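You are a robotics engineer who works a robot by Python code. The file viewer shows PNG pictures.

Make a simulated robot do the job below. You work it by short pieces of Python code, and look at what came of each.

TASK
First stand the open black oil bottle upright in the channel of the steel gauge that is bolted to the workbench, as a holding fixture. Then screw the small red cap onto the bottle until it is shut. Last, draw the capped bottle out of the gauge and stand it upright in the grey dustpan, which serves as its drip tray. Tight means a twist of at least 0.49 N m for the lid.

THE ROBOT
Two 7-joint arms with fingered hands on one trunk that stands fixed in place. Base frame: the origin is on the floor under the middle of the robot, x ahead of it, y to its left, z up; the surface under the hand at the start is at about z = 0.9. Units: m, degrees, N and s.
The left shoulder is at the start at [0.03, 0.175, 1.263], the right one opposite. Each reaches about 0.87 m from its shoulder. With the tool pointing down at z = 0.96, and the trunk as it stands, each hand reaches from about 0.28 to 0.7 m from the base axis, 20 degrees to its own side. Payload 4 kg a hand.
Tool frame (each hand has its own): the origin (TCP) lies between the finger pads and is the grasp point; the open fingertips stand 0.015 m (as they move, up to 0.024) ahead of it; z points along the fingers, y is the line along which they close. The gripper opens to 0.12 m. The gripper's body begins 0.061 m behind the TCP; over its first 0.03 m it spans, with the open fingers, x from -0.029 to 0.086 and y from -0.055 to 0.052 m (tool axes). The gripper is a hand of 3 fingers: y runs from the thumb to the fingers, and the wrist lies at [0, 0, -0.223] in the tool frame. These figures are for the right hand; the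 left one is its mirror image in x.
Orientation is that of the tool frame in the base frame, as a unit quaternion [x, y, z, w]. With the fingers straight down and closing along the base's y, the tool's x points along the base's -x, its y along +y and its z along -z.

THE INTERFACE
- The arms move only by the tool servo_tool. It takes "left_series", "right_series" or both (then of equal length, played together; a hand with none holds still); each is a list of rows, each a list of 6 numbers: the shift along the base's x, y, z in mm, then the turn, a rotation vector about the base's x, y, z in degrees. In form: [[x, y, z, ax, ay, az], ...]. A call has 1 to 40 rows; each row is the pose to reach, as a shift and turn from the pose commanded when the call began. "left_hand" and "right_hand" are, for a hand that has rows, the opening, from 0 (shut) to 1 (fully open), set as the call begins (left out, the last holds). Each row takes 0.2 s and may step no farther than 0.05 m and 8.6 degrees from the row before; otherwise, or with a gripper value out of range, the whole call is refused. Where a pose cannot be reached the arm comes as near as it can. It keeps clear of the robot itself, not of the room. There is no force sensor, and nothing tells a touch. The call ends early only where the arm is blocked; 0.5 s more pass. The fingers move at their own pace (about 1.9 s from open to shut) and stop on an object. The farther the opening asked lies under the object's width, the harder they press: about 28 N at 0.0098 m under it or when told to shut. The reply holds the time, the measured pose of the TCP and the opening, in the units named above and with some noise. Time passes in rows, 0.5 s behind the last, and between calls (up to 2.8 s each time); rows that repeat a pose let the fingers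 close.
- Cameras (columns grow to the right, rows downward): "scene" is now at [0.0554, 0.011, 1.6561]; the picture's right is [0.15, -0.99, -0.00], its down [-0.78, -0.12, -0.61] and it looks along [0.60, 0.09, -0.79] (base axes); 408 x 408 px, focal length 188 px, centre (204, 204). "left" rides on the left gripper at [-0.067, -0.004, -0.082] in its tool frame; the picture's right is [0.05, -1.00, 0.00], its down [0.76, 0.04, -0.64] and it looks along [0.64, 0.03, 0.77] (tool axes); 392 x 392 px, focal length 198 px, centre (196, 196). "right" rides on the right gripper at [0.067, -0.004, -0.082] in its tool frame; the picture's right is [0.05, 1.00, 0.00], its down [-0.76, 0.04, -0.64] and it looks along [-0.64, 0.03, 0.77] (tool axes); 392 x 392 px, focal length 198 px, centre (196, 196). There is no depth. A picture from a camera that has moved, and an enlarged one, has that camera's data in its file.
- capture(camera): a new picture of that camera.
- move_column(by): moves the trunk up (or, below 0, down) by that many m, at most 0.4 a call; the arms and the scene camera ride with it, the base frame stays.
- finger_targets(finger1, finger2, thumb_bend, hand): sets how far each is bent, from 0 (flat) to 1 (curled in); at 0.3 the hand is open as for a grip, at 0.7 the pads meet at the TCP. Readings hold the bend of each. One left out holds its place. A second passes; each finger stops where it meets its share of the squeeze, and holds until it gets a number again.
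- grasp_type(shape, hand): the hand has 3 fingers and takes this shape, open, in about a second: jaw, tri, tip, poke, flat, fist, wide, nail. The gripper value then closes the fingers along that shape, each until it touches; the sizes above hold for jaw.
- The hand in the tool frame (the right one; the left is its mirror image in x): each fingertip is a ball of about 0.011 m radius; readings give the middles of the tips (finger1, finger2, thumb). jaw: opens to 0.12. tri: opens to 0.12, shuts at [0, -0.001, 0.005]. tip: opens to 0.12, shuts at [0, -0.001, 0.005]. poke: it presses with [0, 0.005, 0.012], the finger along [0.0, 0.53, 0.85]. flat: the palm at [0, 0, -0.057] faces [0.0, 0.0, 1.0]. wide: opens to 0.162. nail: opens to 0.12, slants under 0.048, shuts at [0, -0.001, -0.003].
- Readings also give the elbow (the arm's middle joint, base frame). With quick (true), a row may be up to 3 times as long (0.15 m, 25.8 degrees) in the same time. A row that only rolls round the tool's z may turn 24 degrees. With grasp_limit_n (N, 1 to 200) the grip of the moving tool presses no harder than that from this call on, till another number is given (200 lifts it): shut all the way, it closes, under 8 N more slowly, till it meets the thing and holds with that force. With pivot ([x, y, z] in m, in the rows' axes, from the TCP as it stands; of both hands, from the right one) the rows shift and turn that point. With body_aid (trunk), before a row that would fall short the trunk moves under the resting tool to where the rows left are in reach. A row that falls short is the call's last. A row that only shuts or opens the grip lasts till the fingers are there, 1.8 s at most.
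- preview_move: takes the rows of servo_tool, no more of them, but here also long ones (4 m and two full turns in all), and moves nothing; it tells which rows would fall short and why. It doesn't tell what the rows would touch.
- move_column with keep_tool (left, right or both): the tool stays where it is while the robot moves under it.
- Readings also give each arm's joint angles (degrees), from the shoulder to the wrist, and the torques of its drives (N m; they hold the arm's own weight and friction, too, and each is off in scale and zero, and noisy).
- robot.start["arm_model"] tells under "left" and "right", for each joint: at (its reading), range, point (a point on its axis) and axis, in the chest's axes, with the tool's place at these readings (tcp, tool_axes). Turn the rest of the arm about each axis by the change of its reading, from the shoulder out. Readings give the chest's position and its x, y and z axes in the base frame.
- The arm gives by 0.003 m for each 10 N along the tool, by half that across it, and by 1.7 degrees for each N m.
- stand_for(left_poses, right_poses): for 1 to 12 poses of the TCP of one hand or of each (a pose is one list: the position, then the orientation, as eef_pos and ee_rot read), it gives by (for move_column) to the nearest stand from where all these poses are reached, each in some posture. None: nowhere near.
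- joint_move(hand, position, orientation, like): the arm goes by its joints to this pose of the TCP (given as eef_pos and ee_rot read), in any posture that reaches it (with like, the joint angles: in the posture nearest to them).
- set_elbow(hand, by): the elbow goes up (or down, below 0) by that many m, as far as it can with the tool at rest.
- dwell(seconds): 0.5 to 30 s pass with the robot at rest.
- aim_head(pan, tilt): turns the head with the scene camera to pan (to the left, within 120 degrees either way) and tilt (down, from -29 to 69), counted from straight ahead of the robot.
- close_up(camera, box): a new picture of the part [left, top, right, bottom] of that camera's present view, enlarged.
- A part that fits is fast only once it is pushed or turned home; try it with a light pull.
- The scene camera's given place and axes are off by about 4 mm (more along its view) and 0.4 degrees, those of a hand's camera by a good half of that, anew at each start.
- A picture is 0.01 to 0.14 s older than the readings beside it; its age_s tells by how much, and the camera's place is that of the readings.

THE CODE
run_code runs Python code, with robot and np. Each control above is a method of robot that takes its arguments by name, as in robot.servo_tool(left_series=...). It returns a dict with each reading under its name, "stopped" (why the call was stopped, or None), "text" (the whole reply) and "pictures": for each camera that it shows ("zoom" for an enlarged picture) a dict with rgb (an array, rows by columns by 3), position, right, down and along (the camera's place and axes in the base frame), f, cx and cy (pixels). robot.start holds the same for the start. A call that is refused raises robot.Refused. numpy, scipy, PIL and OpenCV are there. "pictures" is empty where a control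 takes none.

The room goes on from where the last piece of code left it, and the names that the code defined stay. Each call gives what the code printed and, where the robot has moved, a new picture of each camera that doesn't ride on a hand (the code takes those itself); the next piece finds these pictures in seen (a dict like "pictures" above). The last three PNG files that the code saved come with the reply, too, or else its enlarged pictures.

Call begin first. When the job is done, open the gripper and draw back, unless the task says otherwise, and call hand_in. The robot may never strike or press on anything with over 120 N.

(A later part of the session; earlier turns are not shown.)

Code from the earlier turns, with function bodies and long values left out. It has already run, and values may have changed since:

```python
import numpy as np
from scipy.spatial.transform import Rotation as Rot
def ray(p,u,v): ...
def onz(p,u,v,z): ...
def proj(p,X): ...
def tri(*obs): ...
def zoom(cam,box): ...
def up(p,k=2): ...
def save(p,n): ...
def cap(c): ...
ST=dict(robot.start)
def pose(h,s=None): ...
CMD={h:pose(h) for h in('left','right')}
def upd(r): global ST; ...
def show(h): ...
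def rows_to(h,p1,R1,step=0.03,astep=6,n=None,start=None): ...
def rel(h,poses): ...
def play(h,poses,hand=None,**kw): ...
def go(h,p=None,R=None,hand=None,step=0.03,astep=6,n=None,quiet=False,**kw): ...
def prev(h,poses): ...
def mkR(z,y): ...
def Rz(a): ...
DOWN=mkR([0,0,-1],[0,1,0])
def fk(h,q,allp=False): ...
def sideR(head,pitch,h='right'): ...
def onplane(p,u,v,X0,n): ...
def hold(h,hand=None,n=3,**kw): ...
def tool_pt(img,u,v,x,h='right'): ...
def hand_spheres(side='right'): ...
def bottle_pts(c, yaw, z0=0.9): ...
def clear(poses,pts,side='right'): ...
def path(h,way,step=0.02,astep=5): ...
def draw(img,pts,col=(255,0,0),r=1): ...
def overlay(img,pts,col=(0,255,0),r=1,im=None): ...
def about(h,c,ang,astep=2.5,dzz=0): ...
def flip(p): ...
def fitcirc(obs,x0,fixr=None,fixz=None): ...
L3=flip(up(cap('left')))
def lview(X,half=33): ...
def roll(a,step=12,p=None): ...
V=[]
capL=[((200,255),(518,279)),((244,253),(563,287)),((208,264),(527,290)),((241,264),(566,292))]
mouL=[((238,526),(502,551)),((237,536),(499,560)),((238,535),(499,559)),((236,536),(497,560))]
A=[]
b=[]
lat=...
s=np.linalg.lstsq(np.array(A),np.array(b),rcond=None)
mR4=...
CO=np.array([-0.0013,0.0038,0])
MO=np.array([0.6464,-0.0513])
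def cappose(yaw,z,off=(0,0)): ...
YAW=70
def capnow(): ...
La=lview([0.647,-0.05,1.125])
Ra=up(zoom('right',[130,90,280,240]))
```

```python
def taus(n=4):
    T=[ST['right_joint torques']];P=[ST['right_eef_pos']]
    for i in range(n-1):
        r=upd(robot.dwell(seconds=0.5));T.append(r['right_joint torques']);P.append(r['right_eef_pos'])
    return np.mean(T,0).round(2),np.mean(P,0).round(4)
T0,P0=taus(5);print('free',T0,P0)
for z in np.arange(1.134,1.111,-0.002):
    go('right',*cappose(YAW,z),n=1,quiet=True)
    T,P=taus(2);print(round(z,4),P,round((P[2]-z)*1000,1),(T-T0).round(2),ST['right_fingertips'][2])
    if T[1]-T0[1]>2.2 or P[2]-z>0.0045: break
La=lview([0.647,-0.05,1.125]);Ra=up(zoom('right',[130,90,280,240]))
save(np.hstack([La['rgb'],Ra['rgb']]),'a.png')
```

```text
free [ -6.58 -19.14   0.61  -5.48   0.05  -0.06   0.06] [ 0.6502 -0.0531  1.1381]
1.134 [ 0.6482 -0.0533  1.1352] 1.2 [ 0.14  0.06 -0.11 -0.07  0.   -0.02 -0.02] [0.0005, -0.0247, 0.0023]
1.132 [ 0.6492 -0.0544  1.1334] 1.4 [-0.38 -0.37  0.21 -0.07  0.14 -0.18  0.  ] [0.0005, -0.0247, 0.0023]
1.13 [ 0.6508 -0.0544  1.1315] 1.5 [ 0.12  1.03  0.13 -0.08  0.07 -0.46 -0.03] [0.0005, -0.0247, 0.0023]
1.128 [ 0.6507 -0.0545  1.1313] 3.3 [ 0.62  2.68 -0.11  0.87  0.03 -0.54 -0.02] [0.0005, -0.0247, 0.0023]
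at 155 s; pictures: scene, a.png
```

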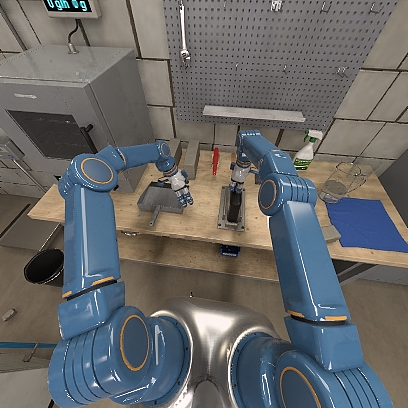

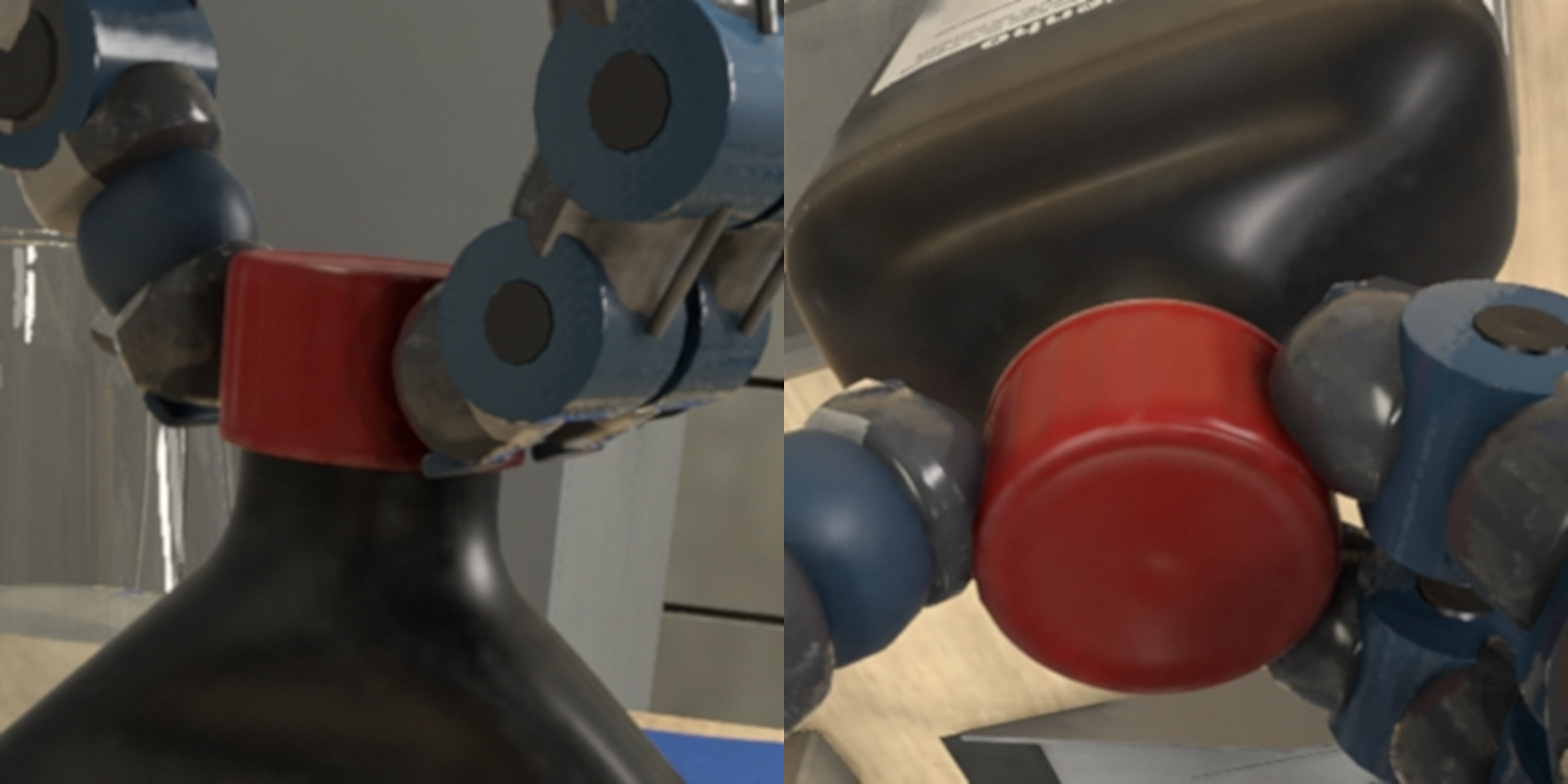

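```python
ZC=1.128
def yaw_now():
    p,R=pose('right');v=(R*DOWN.inv()).apply([1,0,0]);return np.degrees(np.arctan2(v[1],v[0]))
def turn(da,dz=0,step=7.5,off=(0,0)):
    global YAW,ZC
    n=int(np.ceil(abs(da)/step))
    play('right',[cappose(YAW+da*t,ZC+dz*t,off) for t in np.linspace(0,1,n+1)[1:]])
    YAW+=da;ZC+=dz
def log(n=2):
    T,P=taus(n);e=(yaw_now()-YAW+180)%360-180
    print('yaw',YAW,'lag',round(e,2),'zc',round(ZC,4),'cap',capnow(),'dz',round((P[2]-ZC)*1000,1),'dT',(T-T0).round(2),'q7',ST['right_joint angles'][6],'gap',ST['right_finger_gap'])
    return T-T0,P
for i in range(4):
    turn(-30,-0.0002);dT,P=log()
    if abs(dT[6])>0.3: break
La=lview([0.647,-0.05,1.125]);Lb=lview([0.647,-0.05,1.04],90)
save(np.hstack([La['rgb'],Lb['rgb']]),'a.png');save(up(cap('right')),'b.png')
```

```text
yaw 40 lag -0.01 zc 1.1278 cap [ 0.6456 -0.0507  1.1309] dz 3.1 dT [ 0.43  2.66 -0.55  0.48  0.13 -0.18  0.02] q7 -116.8 gap 0.0287
yaw 10 lag 0.33 zc 1.1276 cap [ 0.6464 -0.051   1.1315] dz 3.9 dT [ 0.38  2.52 -0.73  0.76  0.19 -0.13  0.04] q7 -88.7 gap 0.0287
yaw -20 lag -0.04 zc 1.1274 cap [ 0.6459 -0.0508  1.1307] dz 3.3 dT [ 0.72  3.04 -1.2   1.18  0.17  0.08  0.04] q7 -59.8 gap 0.0287
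yaw -50 lag -0.05 zc 1.1272 cap [ 0.6481 -0.0517  1.1306] dz 3.4 dT [ 0.14  2.72 -1.19  0.86  0.27  0.24  0.03] q7 -31.1 gap 0.0292
at 162 s; pictures: scene, a.png, b.png
```

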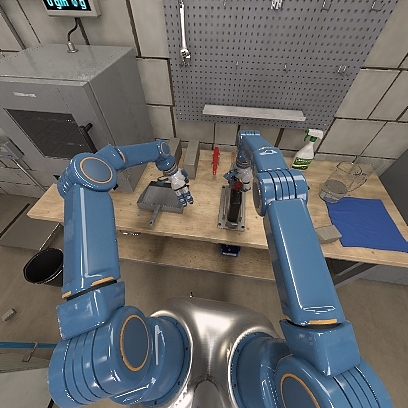

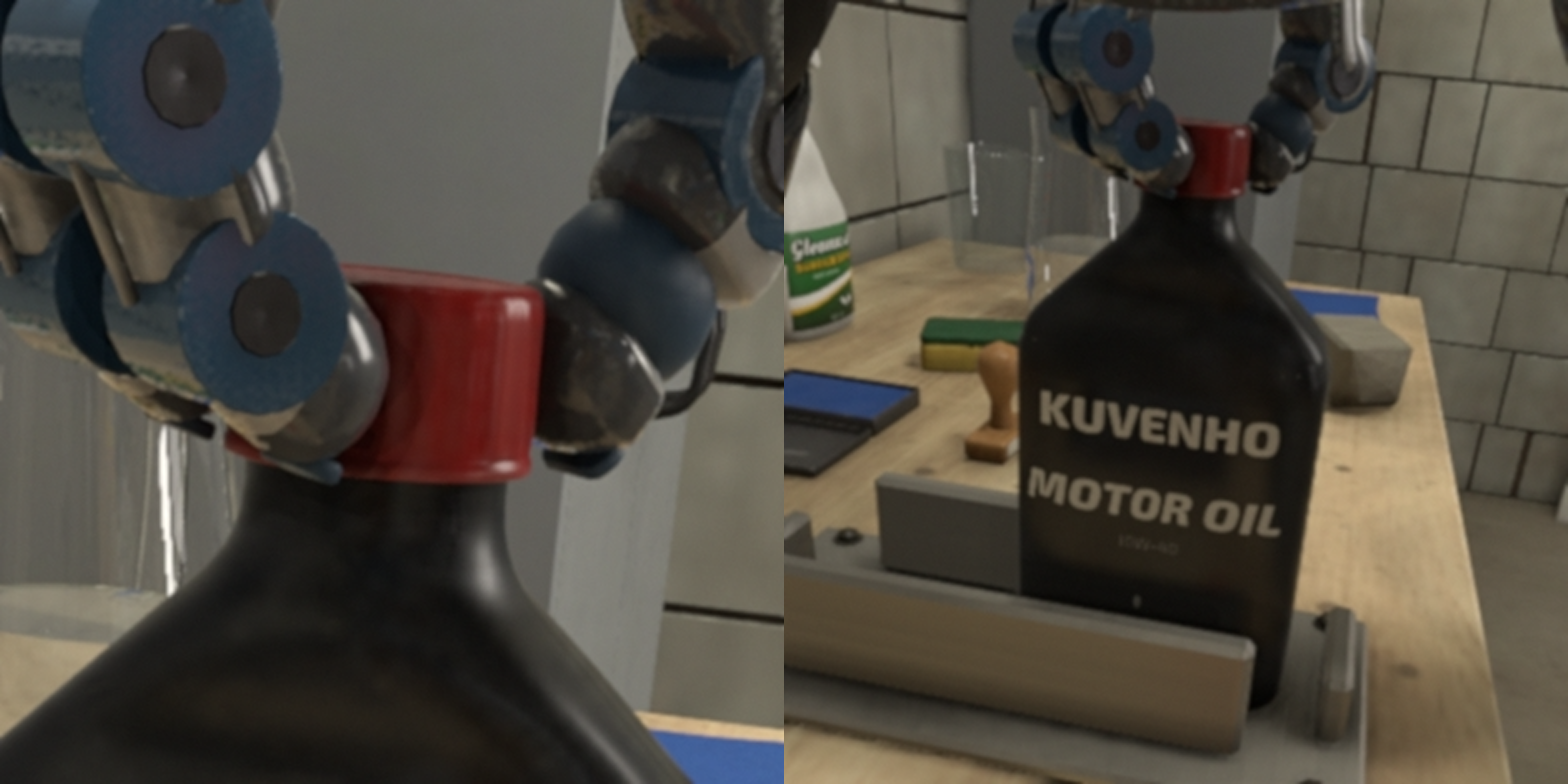

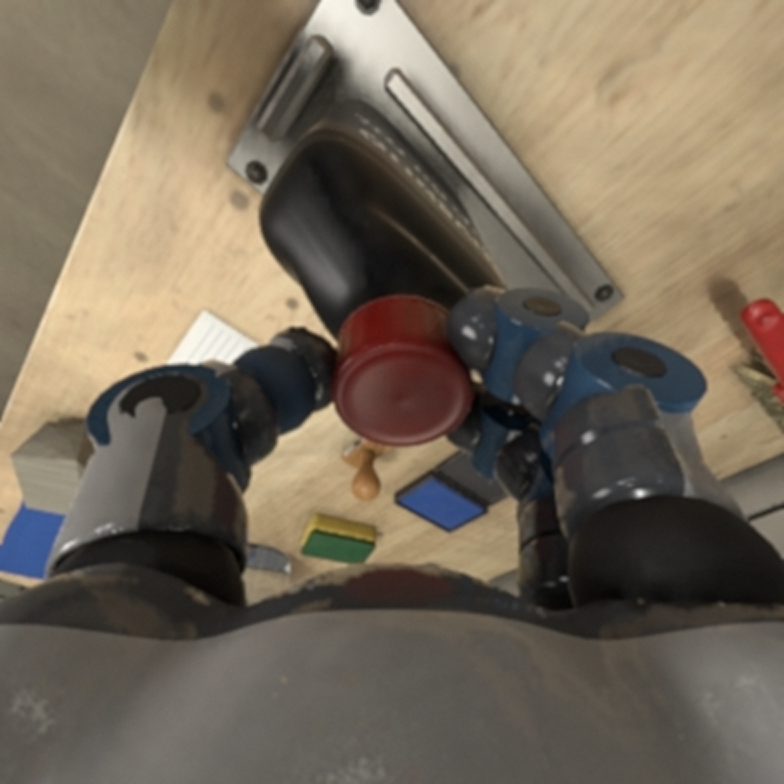

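```python
for i in range(9):
    turn(-20,-0.00017);dT,P=log()
    if abs(dT[6])>0.2 or ST['right_joint angles'][6]>148: break
La=lview([0.647,-0.05,1.125]);Lb=lview([0.647,-0.05,1.04],90)
save(np.hstack([La['rgb'],Lb['rgb']]),'a.png');save(up(cap('right')),'b.png')
```

```text
yaw -70 lag -0.05 zc 1.127 cap [ 0.6471 -0.0511  1.1303] dz 3.3 dT [ 0.12  2.56 -1.42  1.18  0.31  0.21  0.02] q7 -12.1 gap 0.0292
yaw -90 lag 0.16 zc 1.1269 cap [ 0.6471 -0.051   1.1307] dz 3.8 dT [ 0.24  2.72 -1.51  1.02  0.27  0.25  0.04] q7 6.9 gap 0.0296
yaw -110 lag 0.05 zc 1.1267 cap [ 0.6471 -0.0508  1.1294] dz 2.7 dT [ 0.04  2.65 -1.61  1.3   0.29  0.2   0.02] q7 26.3 gap 0.0296
yaw -130 lag 0.05 zc 1.1265 cap [ 0.6478 -0.0512  1.1301] dz 3.5 dT [-0.24  2.66 -2.02  1.28  0.39  0.18  0.04] q7 44.6 gap 0.0292
yaw -150 lag -0.09 zc 1.1263 cap [ 0.6451 -0.0517  1.1287] dz 2.4 dT [ 0.16  3.23 -1.75  1.49  0.49  0.42  0.04] q7 63.8 gap 0.0292
yaw -170 lag 0.1 zc 1.1262 cap [ 0.6459 -0.0509  1.1308] dz 4.7 dT [ 0.1   2.62 -2.2   0.94  0.4   0.    0.05] q7 83.7 gap 0.0292
yaw -190 lag 0.13 zc 1.126 cap [ 0.6465 -0.0509  1.1288] dz 2.8 dT [ 0.96  2.6  -2.91  1.93 -0.01  0.32  0.05] q7 103.0 gap 0.0292
yaw -210 lag 0.68 zc 1.1258 cap [ 0.6454 -0.0499  1.1287] dz 2.9 dT [ 2.23  1.54 -3.87  1.09 -0.13 -0.37  0.4 ] q7 122.1 gap 0.0292
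at 174 s; pictures: scene, a.png, b.png
```

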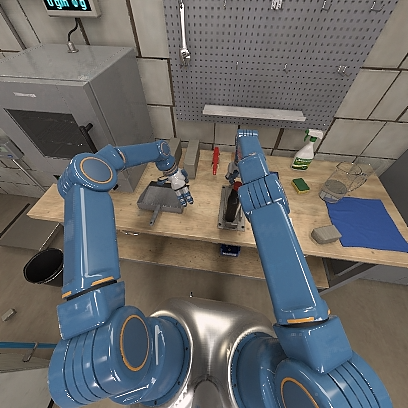

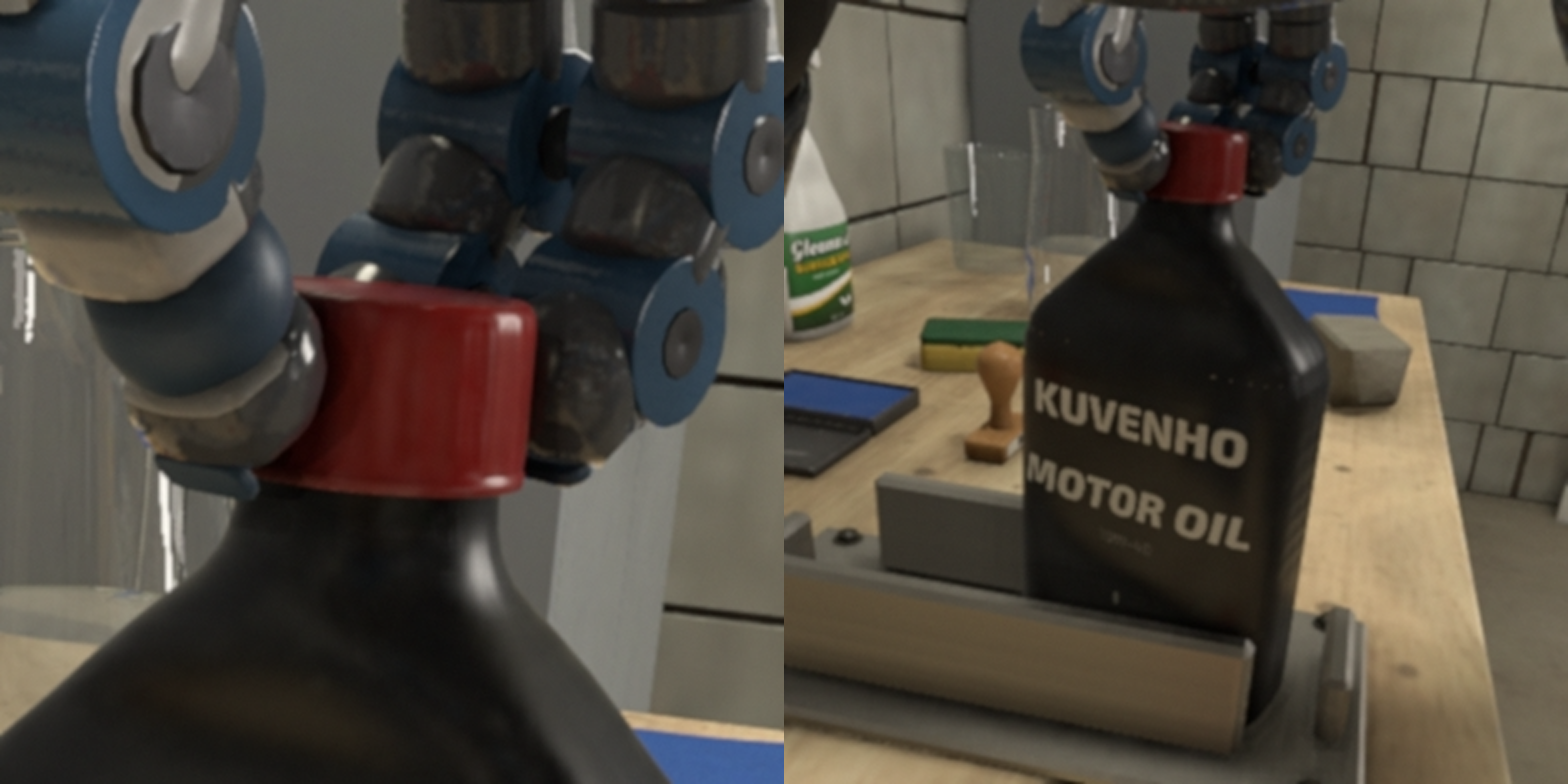

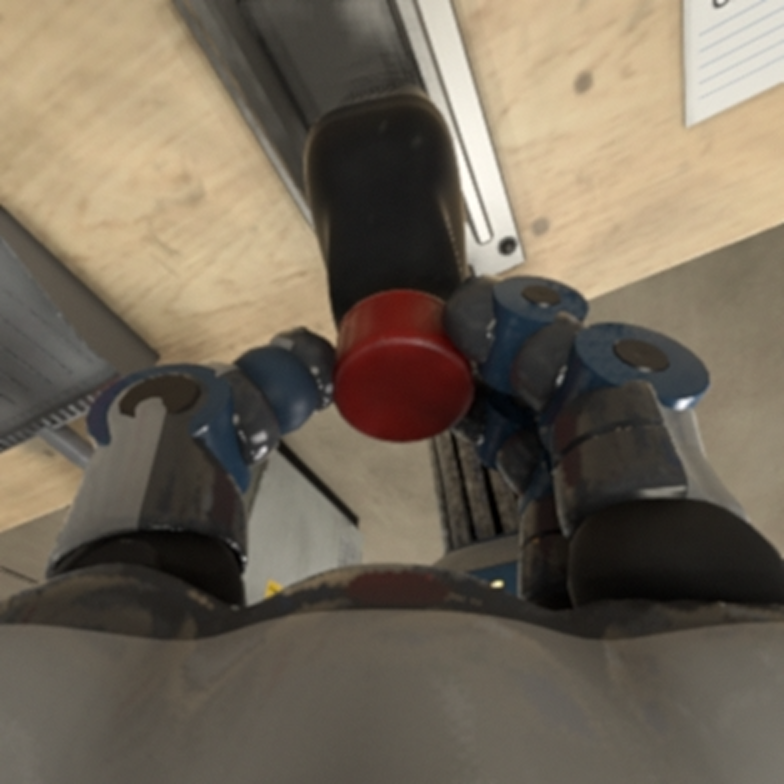

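```python
for i in range(10):
    turn(-3,0);dT,P=log(4);print('    tips',ST['right_fingertips'])
    if abs(dT[6])>0.68: break
La=lview([0.647,-0.05,1.125]);Lb=lview([0.647,-0.05,1.04],90)
save(np.hstack([La['rgb'],Lb['rgb']]),'a.png');save(up(cap('right')),'b.png')
```

```text
yaw -213 lag 1.31 zc 1.1258 cap [ 0.6461 -0.0501  1.1288] dz 2.8 dT [ 2.24  1.81 -3.71  1.89 -0.15 -0.16  0.49] q7 124.7 gap 0.0288
    tips [[0.0177, 0.0231, 0.0045], [-0.0131, 0.027, 0.0042], [-0.0004, -0.0249, 0.0025]]
yaw -216 lag 1.09 zc 1.1258 cap [ 0.6463 -0.0517  1.1283] dz 2.6 dT [ 1.32  2.17 -3.04  1.94  0.2   0.33  0.59] q7 127.4 gap 0.0292
    tips [[0.017, 0.0213, 0.0035], [-0.0131, 0.0269, 0.0042], [-0.0001, -0.0251, 0.0035]]
yaw -219 lag 1.3 zc 1.1258 cap [ 0.6473 -0.0507  1.1291] dz 3.3 dT [ 1.25  2.31 -2.91  1.98  0.28  0.42  0.66] q7 130.1 gap 0.0288
    tips [[0.0168, 0.0217, 0.0042], [-0.0155, 0.027, 0.0035], [-0.0001, -0.0251, 0.0035]]
yaw -222 lag 1.5 zc 1.1258 cap [ 0.6468 -0.0506  1.1292] dz 3.4 dT [ 0.78  2.52 -2.46  1.9   0.56  0.4   0.71] q7 132.6 gap 0.0288
    tips [[0.0168, 0.0217, 0.0042], [-0.0155, 0.027, 0.0035], [-0.0001, -0.0251, 0.0035]]
at 182 s; pictures: scene, a.png, b.png
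```

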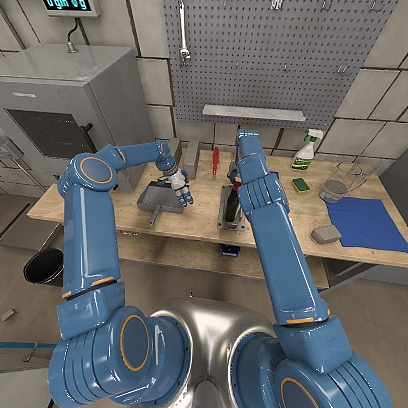

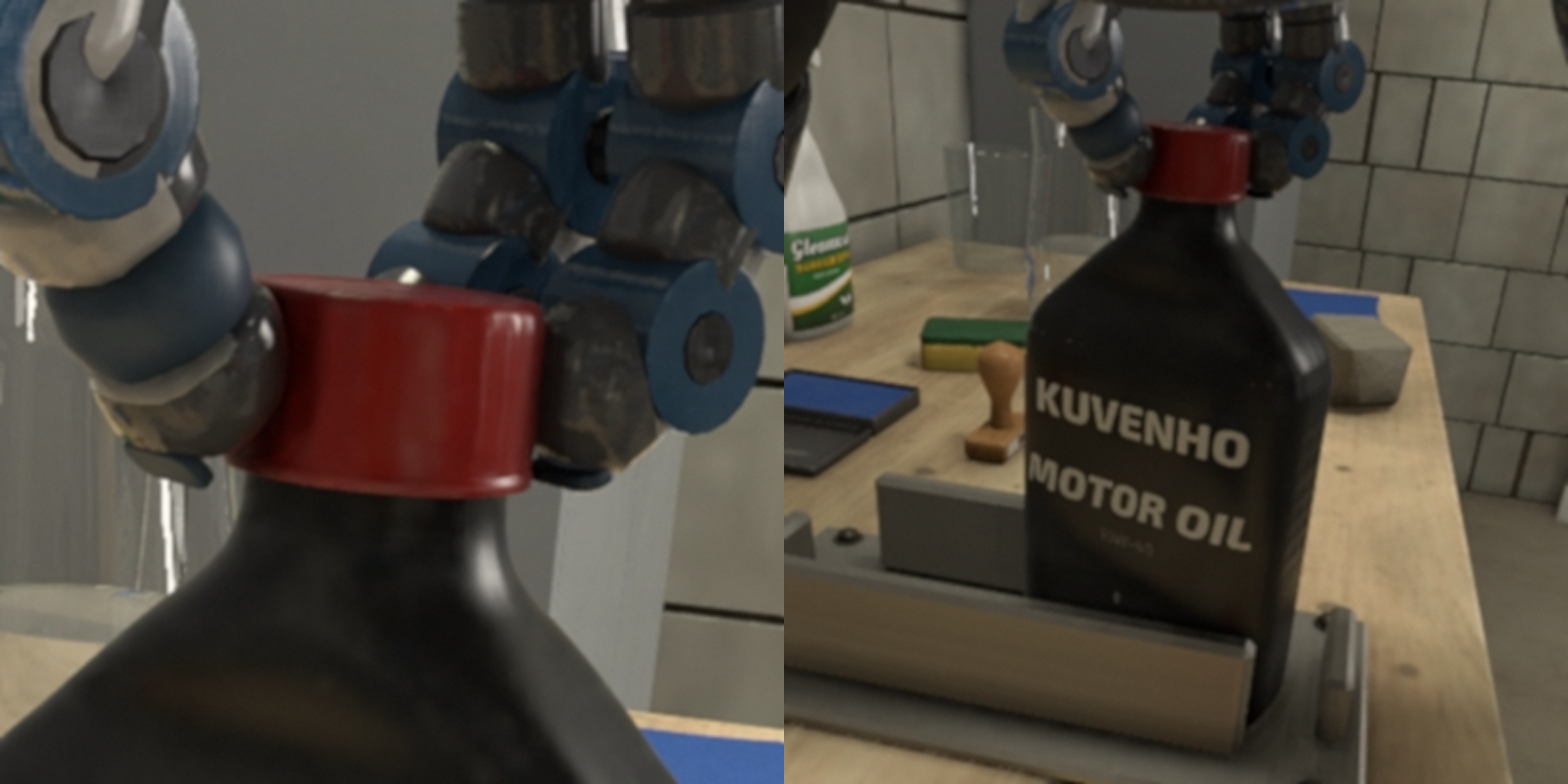

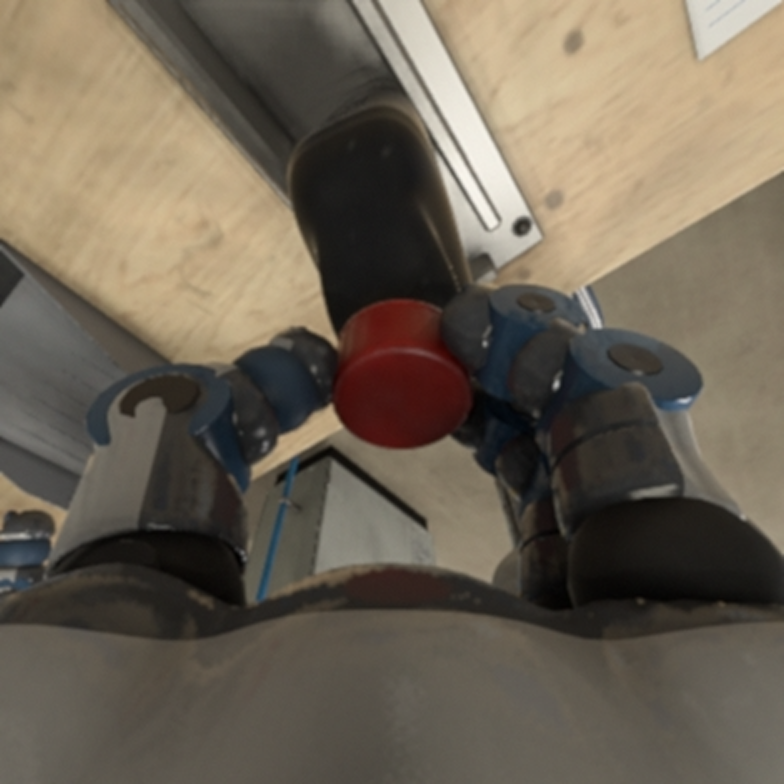

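```python
turn(-3,0);dT,P=log(6)
# take off the downward press, then open
go('right',*cappose(YAW,ZC+0.001),n=2,quiet=True)
hold('right',0.5,n=5)
T,P=taus(4);print('free again',T,P,yaw_now())
go('right',*cappose(YAW,1.175),step=0.012)
La=lview([0.647,-0.05,1.125]);Lb=lview([0.647,-0.05,1.04],90)
save(np.hstack([La['rgb'],Lb['rgb']]),'a.png');Rt=up(cap('right'));save(Rt,'b.png')
```

```text
yaw -225 lag 1.82 zc 1.1258 cap [ 0.647  -0.0506  1.129 ] dz 3.3 dT [ 0.62  2.63 -2.44  1.9   0.63  0.4   0.78] q7 135.4 gap 0.0293
right gap 0.0605 tips [[0.0146, 0.0399, 0.0047], [-0.0158, 0.0408, 0.004], [0.0003, -0.0419, 0.0024]] bend [0.5, 0.5, 0.5]
free again [ -6.52 -18.84  -2.72  -4.85   0.06  -0.06   0.04] [ 0.6501 -0.0491  1.1286] 135.07760811965662
right pos [ 0.6489 -0.0494  1.1767] err mm [-1.1  0.1  1.7] rot err [0.   0.   0.08] gap 0.0605 
   q [-24.8, 78.9, -51.3, 32.7, 30.6, 80.5, 137.8] tau [-6.18, -18.35, -2.42, -5.13, 0.09, -0.03, 0.07] elbow [0.3427, -0.0837, 1.4196] stopped None
at 191 s; pictures: scene, a.png, b.png
```

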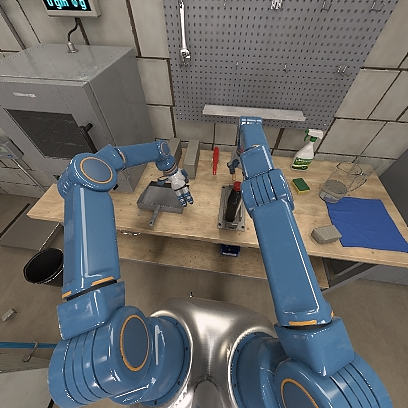

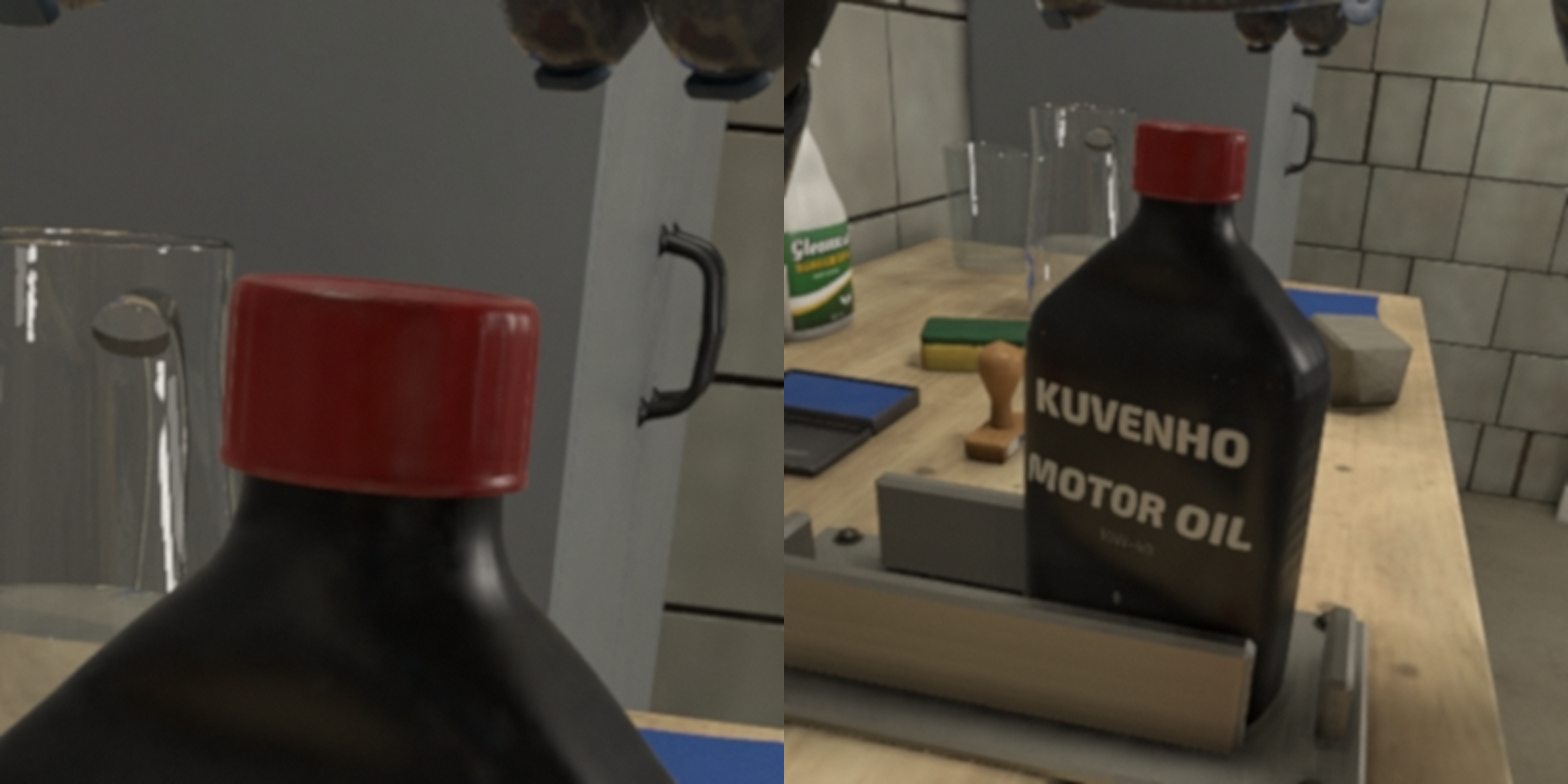

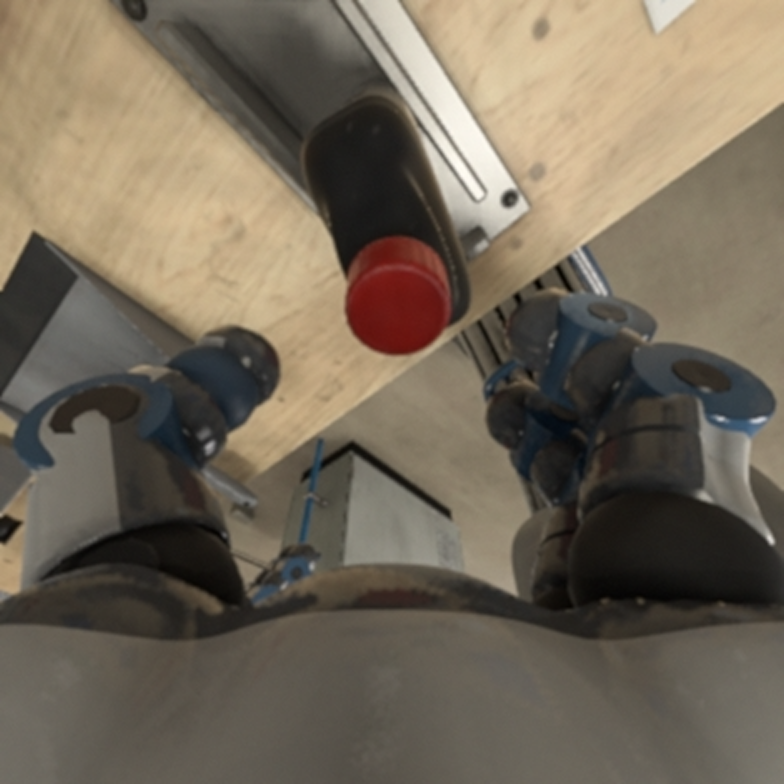

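```python
go('right',*cappose(YAW,1.21),step=0.02,quiet=True)
go('right',[0.53,-0.20,1.24],step=0.03,hand=1.0)
roll(285,step=19);show('right')
go('left',[0.55,0.25,1.17],Rz(-230)*DOWN,step=0.025)
go('left',[0.56,0.31,1.12],Rz(-180)*DOWN,step=0.025)
D1=flip(up(cap('left')));save(D1,'a.png')
D2=up(zoom('scene',[125,160,205,240]));save(D2,'b.png')
```

```text
right pos [ 0.5285 -0.2004  1.2418] err mm [-1.5 -0.4  1.8] rot err [ 0.11 -0.04  0.08] gap 0.1196 
   q [-39.1, 49.9, -61.5, 87.2, 25.7, 61.7, 113.4] tau [-4.32, -11.22, -3.53, -4.95, -0.08, -0.07, 0.0] elbow [0.2572, -0.1103, 1.5785] stopped None
right pos [ 0.5299 -0.1997  1.2435] err mm [-0.1  0.3  3.5] rot err [0.04 0.16 0.26] gap 0.1196 
   q [1.4, 34.9, 5.3, 86.6, -26.1, 62.5, -134.3] tau [-4.67, -14.41, 2.48, -5.01, 0.11, 0.05, 0.07] elbow [0.2513, -0.2655, 1.5778] stopped None
left pos [0.5498 0.2509 1.171 ] err mm [-0.2  0.9  1. ] rot err [-0.01  0.26  0.35] gap 0.1193 
   q [11.3, 42.6, 8.6, 82.8, -31.1, 57.3, -127.1] tau [-6.03, -16.37, 2.7, -5.63, 0.06, 0.26, 0.02] elbow [0.2759, 0.2912, 1.5339] stopped None
left pos [0.5582 0.3127 1.1211] err mm [-1.8  2.7  1.1] rot err [-0.11  0.23  0.34] gap 0.1193 
   q [12.3, 48.2, -2.4, 76.9, -22.5, 52.4, -89.9] tau [-6.43, -17.31, 1.54, -5.53, -0.01, 0.11, 0.02] elbow [0.2977, 0.295, 1.5065] stopped None
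at 202 s; pictures: scene, a.png, b.png
```

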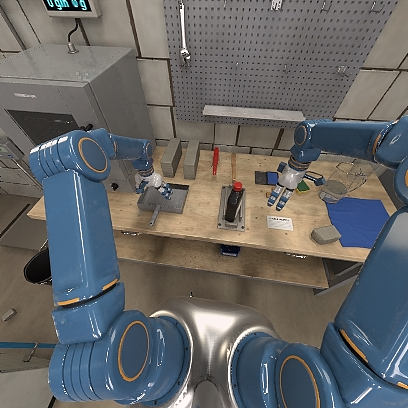

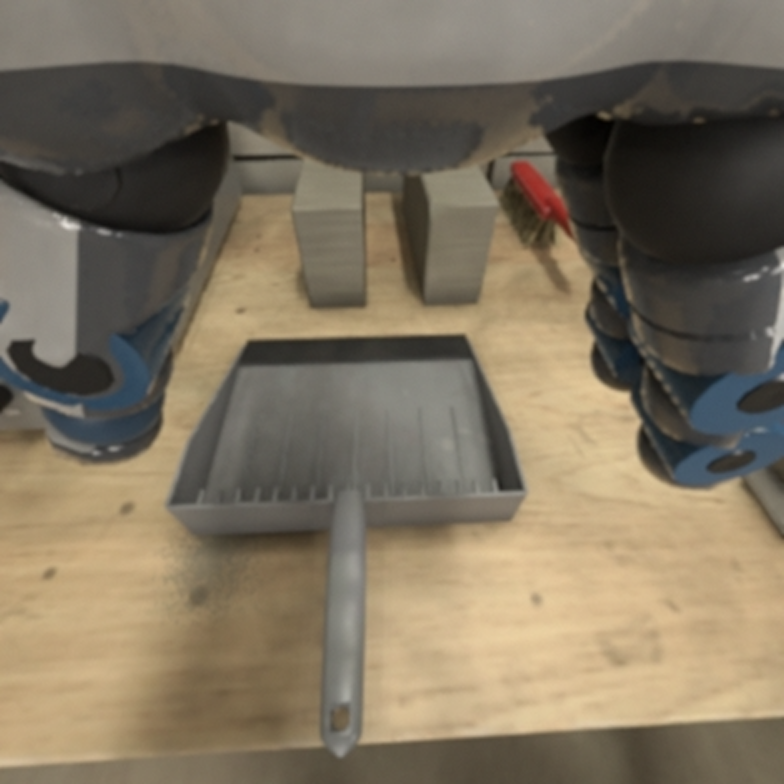

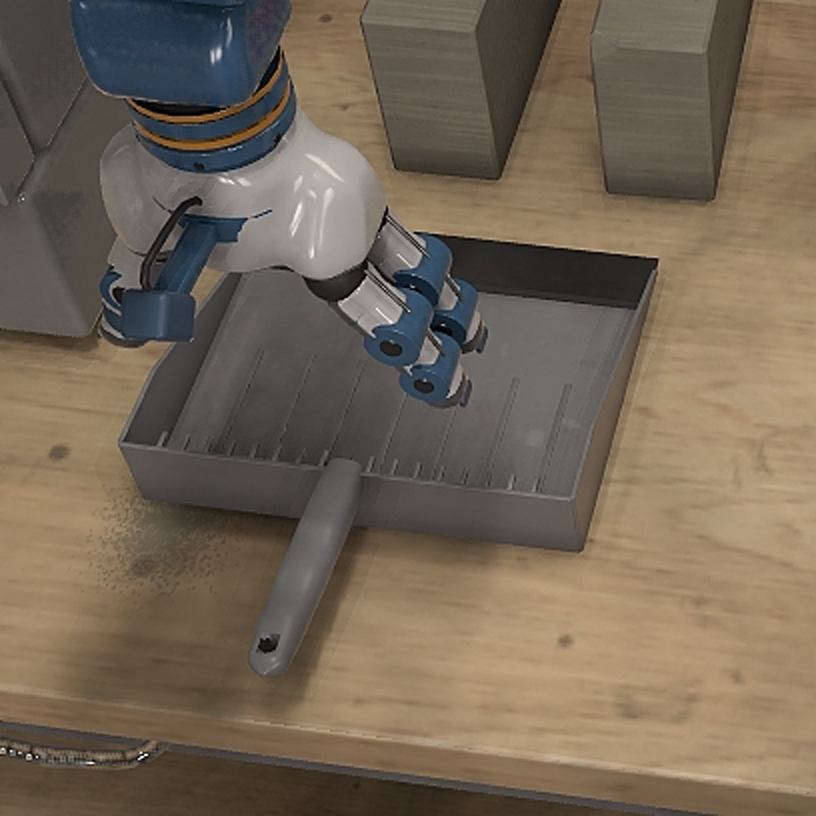

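```python
for n,a,b,c in [('top NR',(526,491),(574,497),None),('top NL',(168,508),(119,442),None),('bot NR',(511,520),(582,551),None),('lip FR',(466,336),(657,259),None),('handle hole',(340,716),(267,643),None),('handle root',(349,489),(345,461),None),('lip inner R',(471,358),(637,309),None)]:
    X,e=tri((D1,*a),(D2,*b));print(n,X.round(4),np.round(e,4))
print('lip FL',onz(D1,247,341,0.9).round(3),'NL',onz(D1,192,535,0.9).round(3))
print('handle via L3',onz(L3,235,765,0.96))
S6=up(zoom('scene',[200,170,268,238]));save(S6,'a.png')
BP=bottle_pts([0.6468,-0.0515],-19,z0=0.91);lv=np.round((BP[:,2]-0.91)/0.004).astype(int)
save(overlay(Rt,BP[np.isin(lv,[0,34])]),'b.png')
```

```text
top NR [0.6156 0.2146 0.9365] [0.0007 0.0007]
top NL [0.6113 0.4605 0.9436] [0.0035 0.0035]
bot NR [0.614  0.2148 0.8888] [0.0002 0.0002]
lip FR [0.8279 0.2158 0.893 ] [0.0015 0.0015]
handle hole [0.4974 0.3403 0.9506] [0.0025 0.0025]
handle root [0.6294 0.3435 0.9242] [0.0006 0.0006]
lip inner R [0.7836 0.2186 0.8994] [0.0034 0.0034]
lip FL [0.826 0.463 0.9  ] NL [0.61  0.464 0.9  ]
handle via L3 [0.60938523 0.33990976 0.96      ]
at 202 s; pictures: a.png, b.png
```

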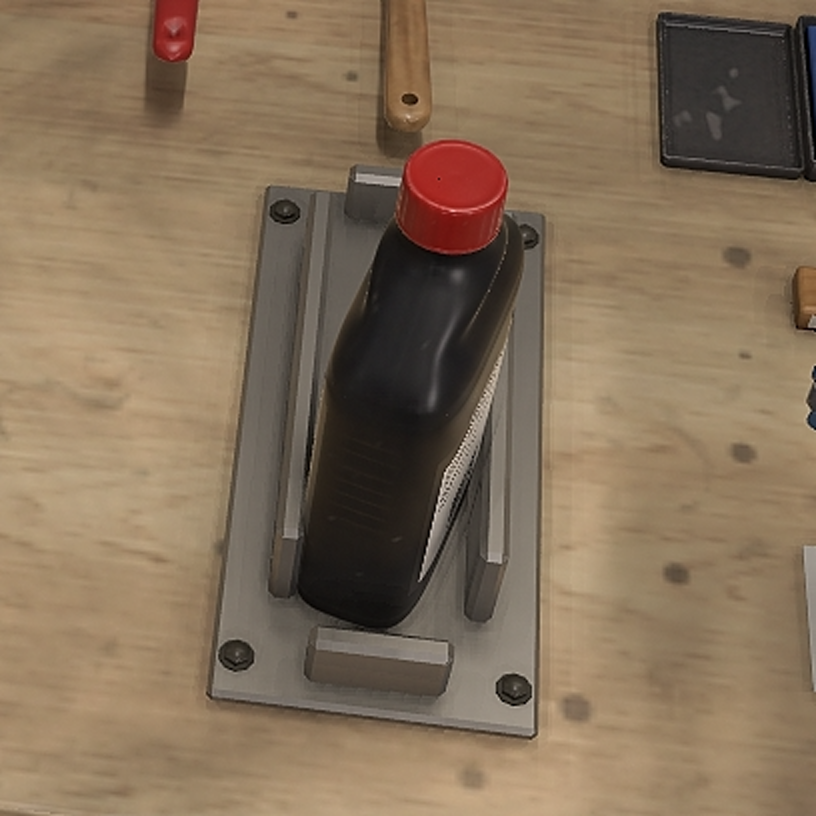

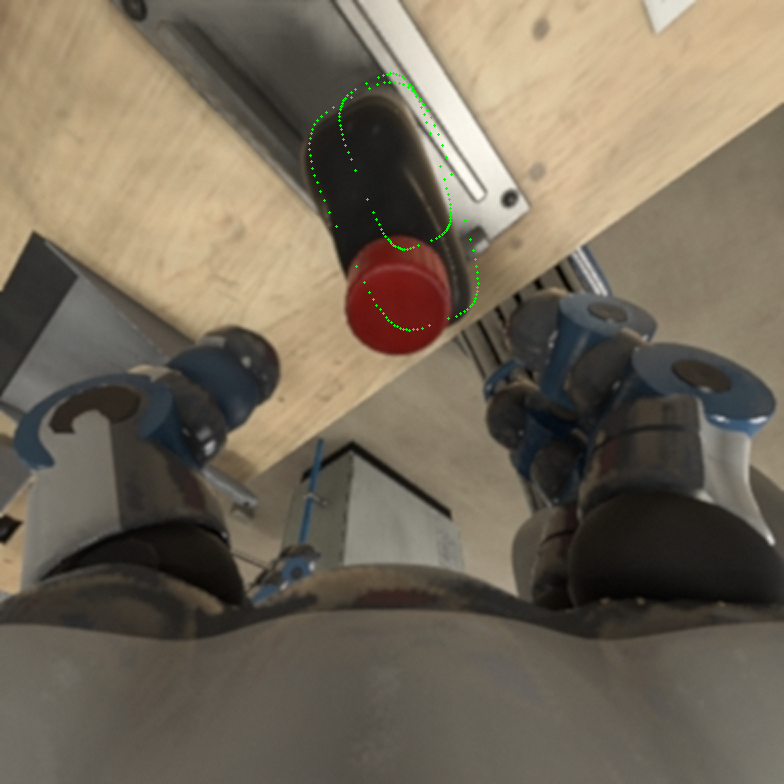

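```python
go('left',[0.52,0.20,1.28],step=0.03,quiet=True)
p,R0=CMD['left']
play('left',[(p,Rz(a)*R0) for a in np.arange(18,181,18)]);show('left')
r=upd(robot.move_column(by=-0.1))
for h in CMD: CMD[h]=(CMD[h][0]+[0,0,-0.1],CMD[h][1])
BC=np.array([0.6468,-0.0515]);TH=-17
dz=Rz(TH).apply([1,0,0])
pre=np.array([*BC,1.13])-0.135*dz
way=[(np.array([0.52,0.10,1.17]),sideR(-10,45,'left')),(pre,sideR(TH,20,'left'))]
pl=np.array([*BC,1.035])-0.011*dz
RLg=sideR(TH,8,'left')
prev('left',way+[(pl-0.08*dz,RLg),(pl,RLg),(pl+[0,0,0.1],RLg),(np.array([0.66,0.15,1.135]),sideR(0,8,'left')),(np.array([0.698,0.335,1.135]),sideR(18,8,'left')),(np.array([0.698,0.335,1.02]),sideR(18,8,'left'))])
play('left',path('left',way,step=0.025,astep=6));show('left');show('right')
L5=up(cap('left'));save(L5,'a.png')
```

```text
left pos [0.5187 0.2017 1.282 ] err mm [-1.3  1.7  2. ] rot err [-0.11 -0.    0.23] gap 0.1193 
   q [-29.9, 35.8, -39.6, 86.8, 2.2, 62.9, 85.6] tau [-5.49, -11.86, -0.97, -6.23, 0.02, 0.08, -0.02] elbow [0.2286, 0.1771, 1.6138] stopped None
every row is in reach
left fingertips at the last pose, as now bent (base frame): [[0.682, 0.405, 1.036], [0.678, 0.404, 1.006], [0.722, 0.269, 1.021]]
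left pos [ 0.516  -0.0118  1.1322] err mm [-1.7  0.2  2.2] rot err [-0.01  0.08  0.  ] gap 0.1193 
   q [-52.4, 48.0, -35.2, 134.6, 5.3, -57.1, 96.6] tau [-3.68, -11.95, -1.7, -3.5, 0.12, -0.95, 0.08] elbow [0.2108, 0.0577, 1.4989] stopped None
right pos [ 0.5306 -0.2004  1.1423] err mm [ 0.6 -0.4  2.3] rot err [0.14 0.21 0.  ] gap 0.1196 
   q [0.5, 34.9, 3.7, 86.8, -25.2, 61.9, -134.8] tau [-4.92, -13.52, 2.53, -4.96, 0.11, -0.02, 0.0] elbow [0.2483, -0.2613, 1.4797] stopped None
at 211 s; pictures: scene, a.png
```

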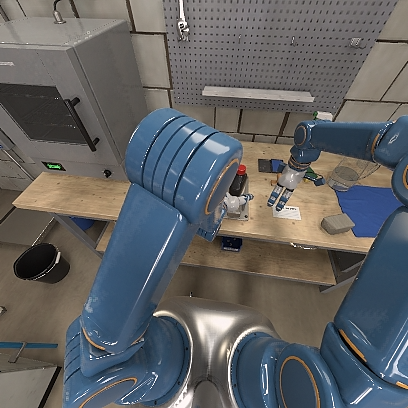

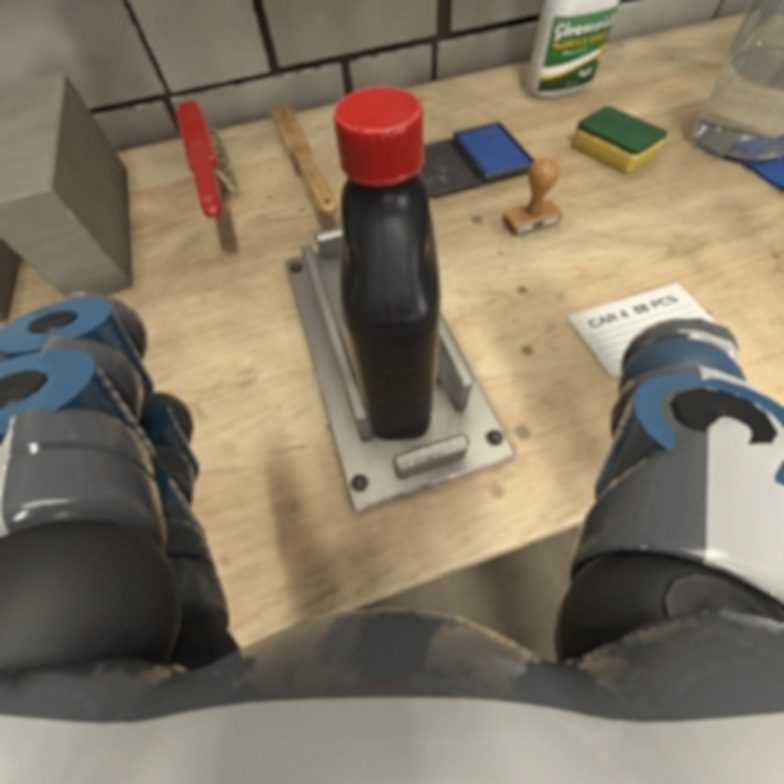

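```python
m=onz(L5,379,107,1.1335);b=onz(L5,402,437,0.91);print(m,b,np.degrees(np.arctan2(*(m-b)[[1,0]])))
RR=Rot.from_rotvec(np.radians(25)*np.array([1,0,0]))*Rz(72)*DOWN
prev('right',[(np.array([0.57,-0.27,1.13]),RR)])
go('right',[0.57,-0.27,1.13],RR,step=0.02)
Rf=cap('right')
def rview(X,half=33):
    u,v=proj(cap('right'),X);return flip(up(zoom('right',[u-half,v-half,u+half,v+half])))
save(flip(up(Rf)),'a.png')
BP=bottle_pts(BC,TH,z0=0.91);lv=np.round((BP[:,2]-0.91)/0.004).astype(int)
Lz=up(zoom('left',[100,35,300,235]))
save(overlay(Lz,BP[np.isin(lv,[0,34])]),'b.png')
```

```text
[ 0.65925207 -0.05382721  1.1335    ] [ 0.59462731 -0.03623241  0.91      ] -15.230247817605632
every row is in reach
right fingertips at the last pose, as now bent (base frame): [[0.498, -0.26, 1.13], [0.507, -0.235, 1.142], [0.638, -0.288, 1.12]]
right pos [ 0.5677 -0.271   1.1316] err mm [-2.3 -1.   1.6] rot err [ 0.3  -0.05  0.06] gap 0.1196 
   q [24.2, 44.6, 16.6, 65.6, -6.8, 72.2, -171.9] tau [-5.58, -17.37, 3.28, -4.44, 0.56, -0.03, 0.1] elbow [0.2698, -0.3372, 1.4107] stopped None
at 213 s; pictures: scene, a.png, b.png
```

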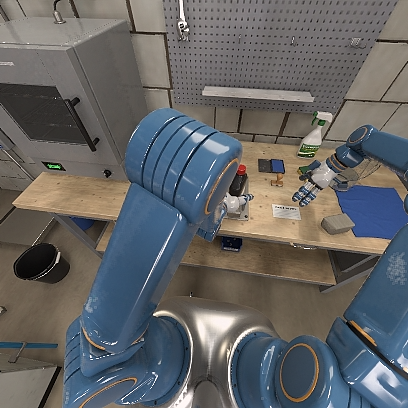

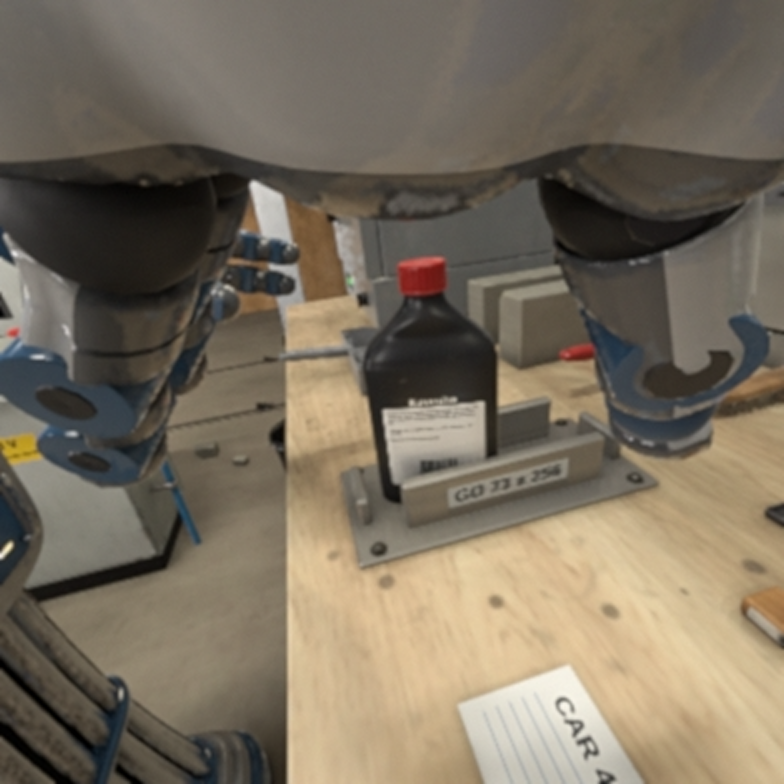

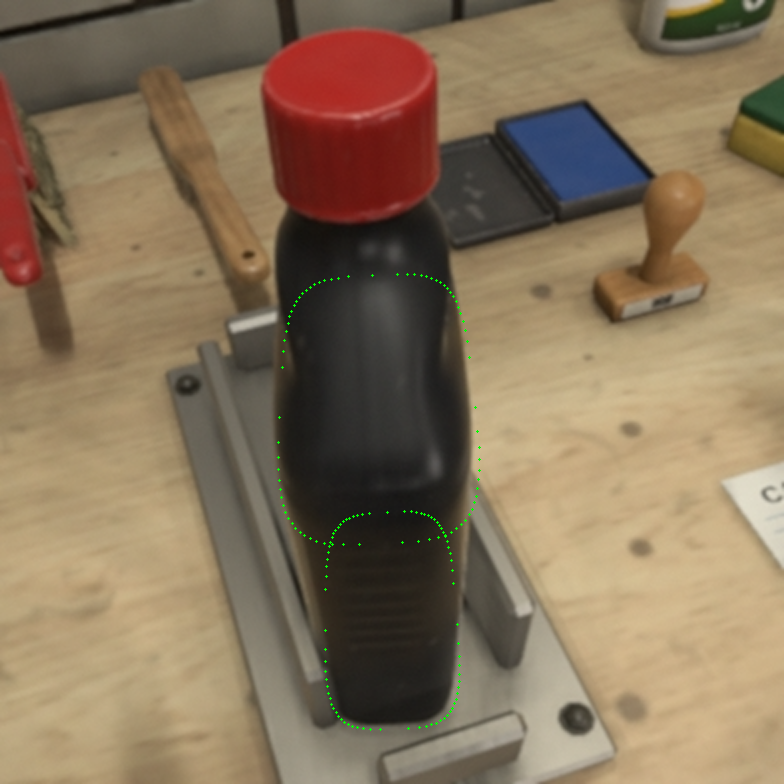

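```python
pl=np.array([*BC,1.025])-0.009*dz
print(clear([(pl,RLg)],BP,'left'))
play('left',path('left',[(pl-0.085*dz+[0,0,0.01],RLg)],step=0.02))
play('left',path('left',[(pl,RLg)],step=0.01));show('left')
hold('left',0.0,n=6,grasp_limit_n=8)
hold('left',0.0,n=4,grasp_limit_n=200)
show('left')
La0=up(cap('left'));save(La0,'a.png')
save(rview([0.63,-0.05,1.02],80),'b.png')
```

```text
[(0.0039, [0.0, -0.044, -0.045])]
left pos [ 0.6358 -0.0485  1.0265] err mm [-2.4  0.4  1.5] rot err [-0.11  0.14 -0.03] gap 0.1193 
   q [-37.3, 78.4, -29.9, 100.7, 8.7, -67.3, 99.8] tau [-6.28, -17.76, -2.57, -3.63, 0.22, -0.91, 0.04] elbow [0.3048, 0.0112, 1.3393] stopped None
left gap 0.053 tips [[-0.0151, 0.0384, 0.0051], [0.0145, 0.0382, 0.0051], [-0.0004, -0.037, 0.0034]] bend [0.51, 0.51, 0.53]
left gap 0.0513 tips [[-0.0148, 0.0376, 0.0051], [0.0147, 0.037, 0.006], [-0.0001, -0.0364, 0.0031]] bend [0.52, 0.52, 0.54]
left pos [ 0.6365 -0.0482  1.0259] err mm [-1.7  0.7  0.9] rot err [-0.09  0.3  -0.03] gap 0.0513 
   q [-37.3, 78.4, -29.9, 100.6, 8.7, -67.2, 99.8] tau [-5.24, -17.67, -3.14, -3.44, 0.46, -1.08, 0.04] elbow [0.3048, 0.0112, 1.3393] stopped None
at 222 s; pictures: scene, a.png, b.png
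```

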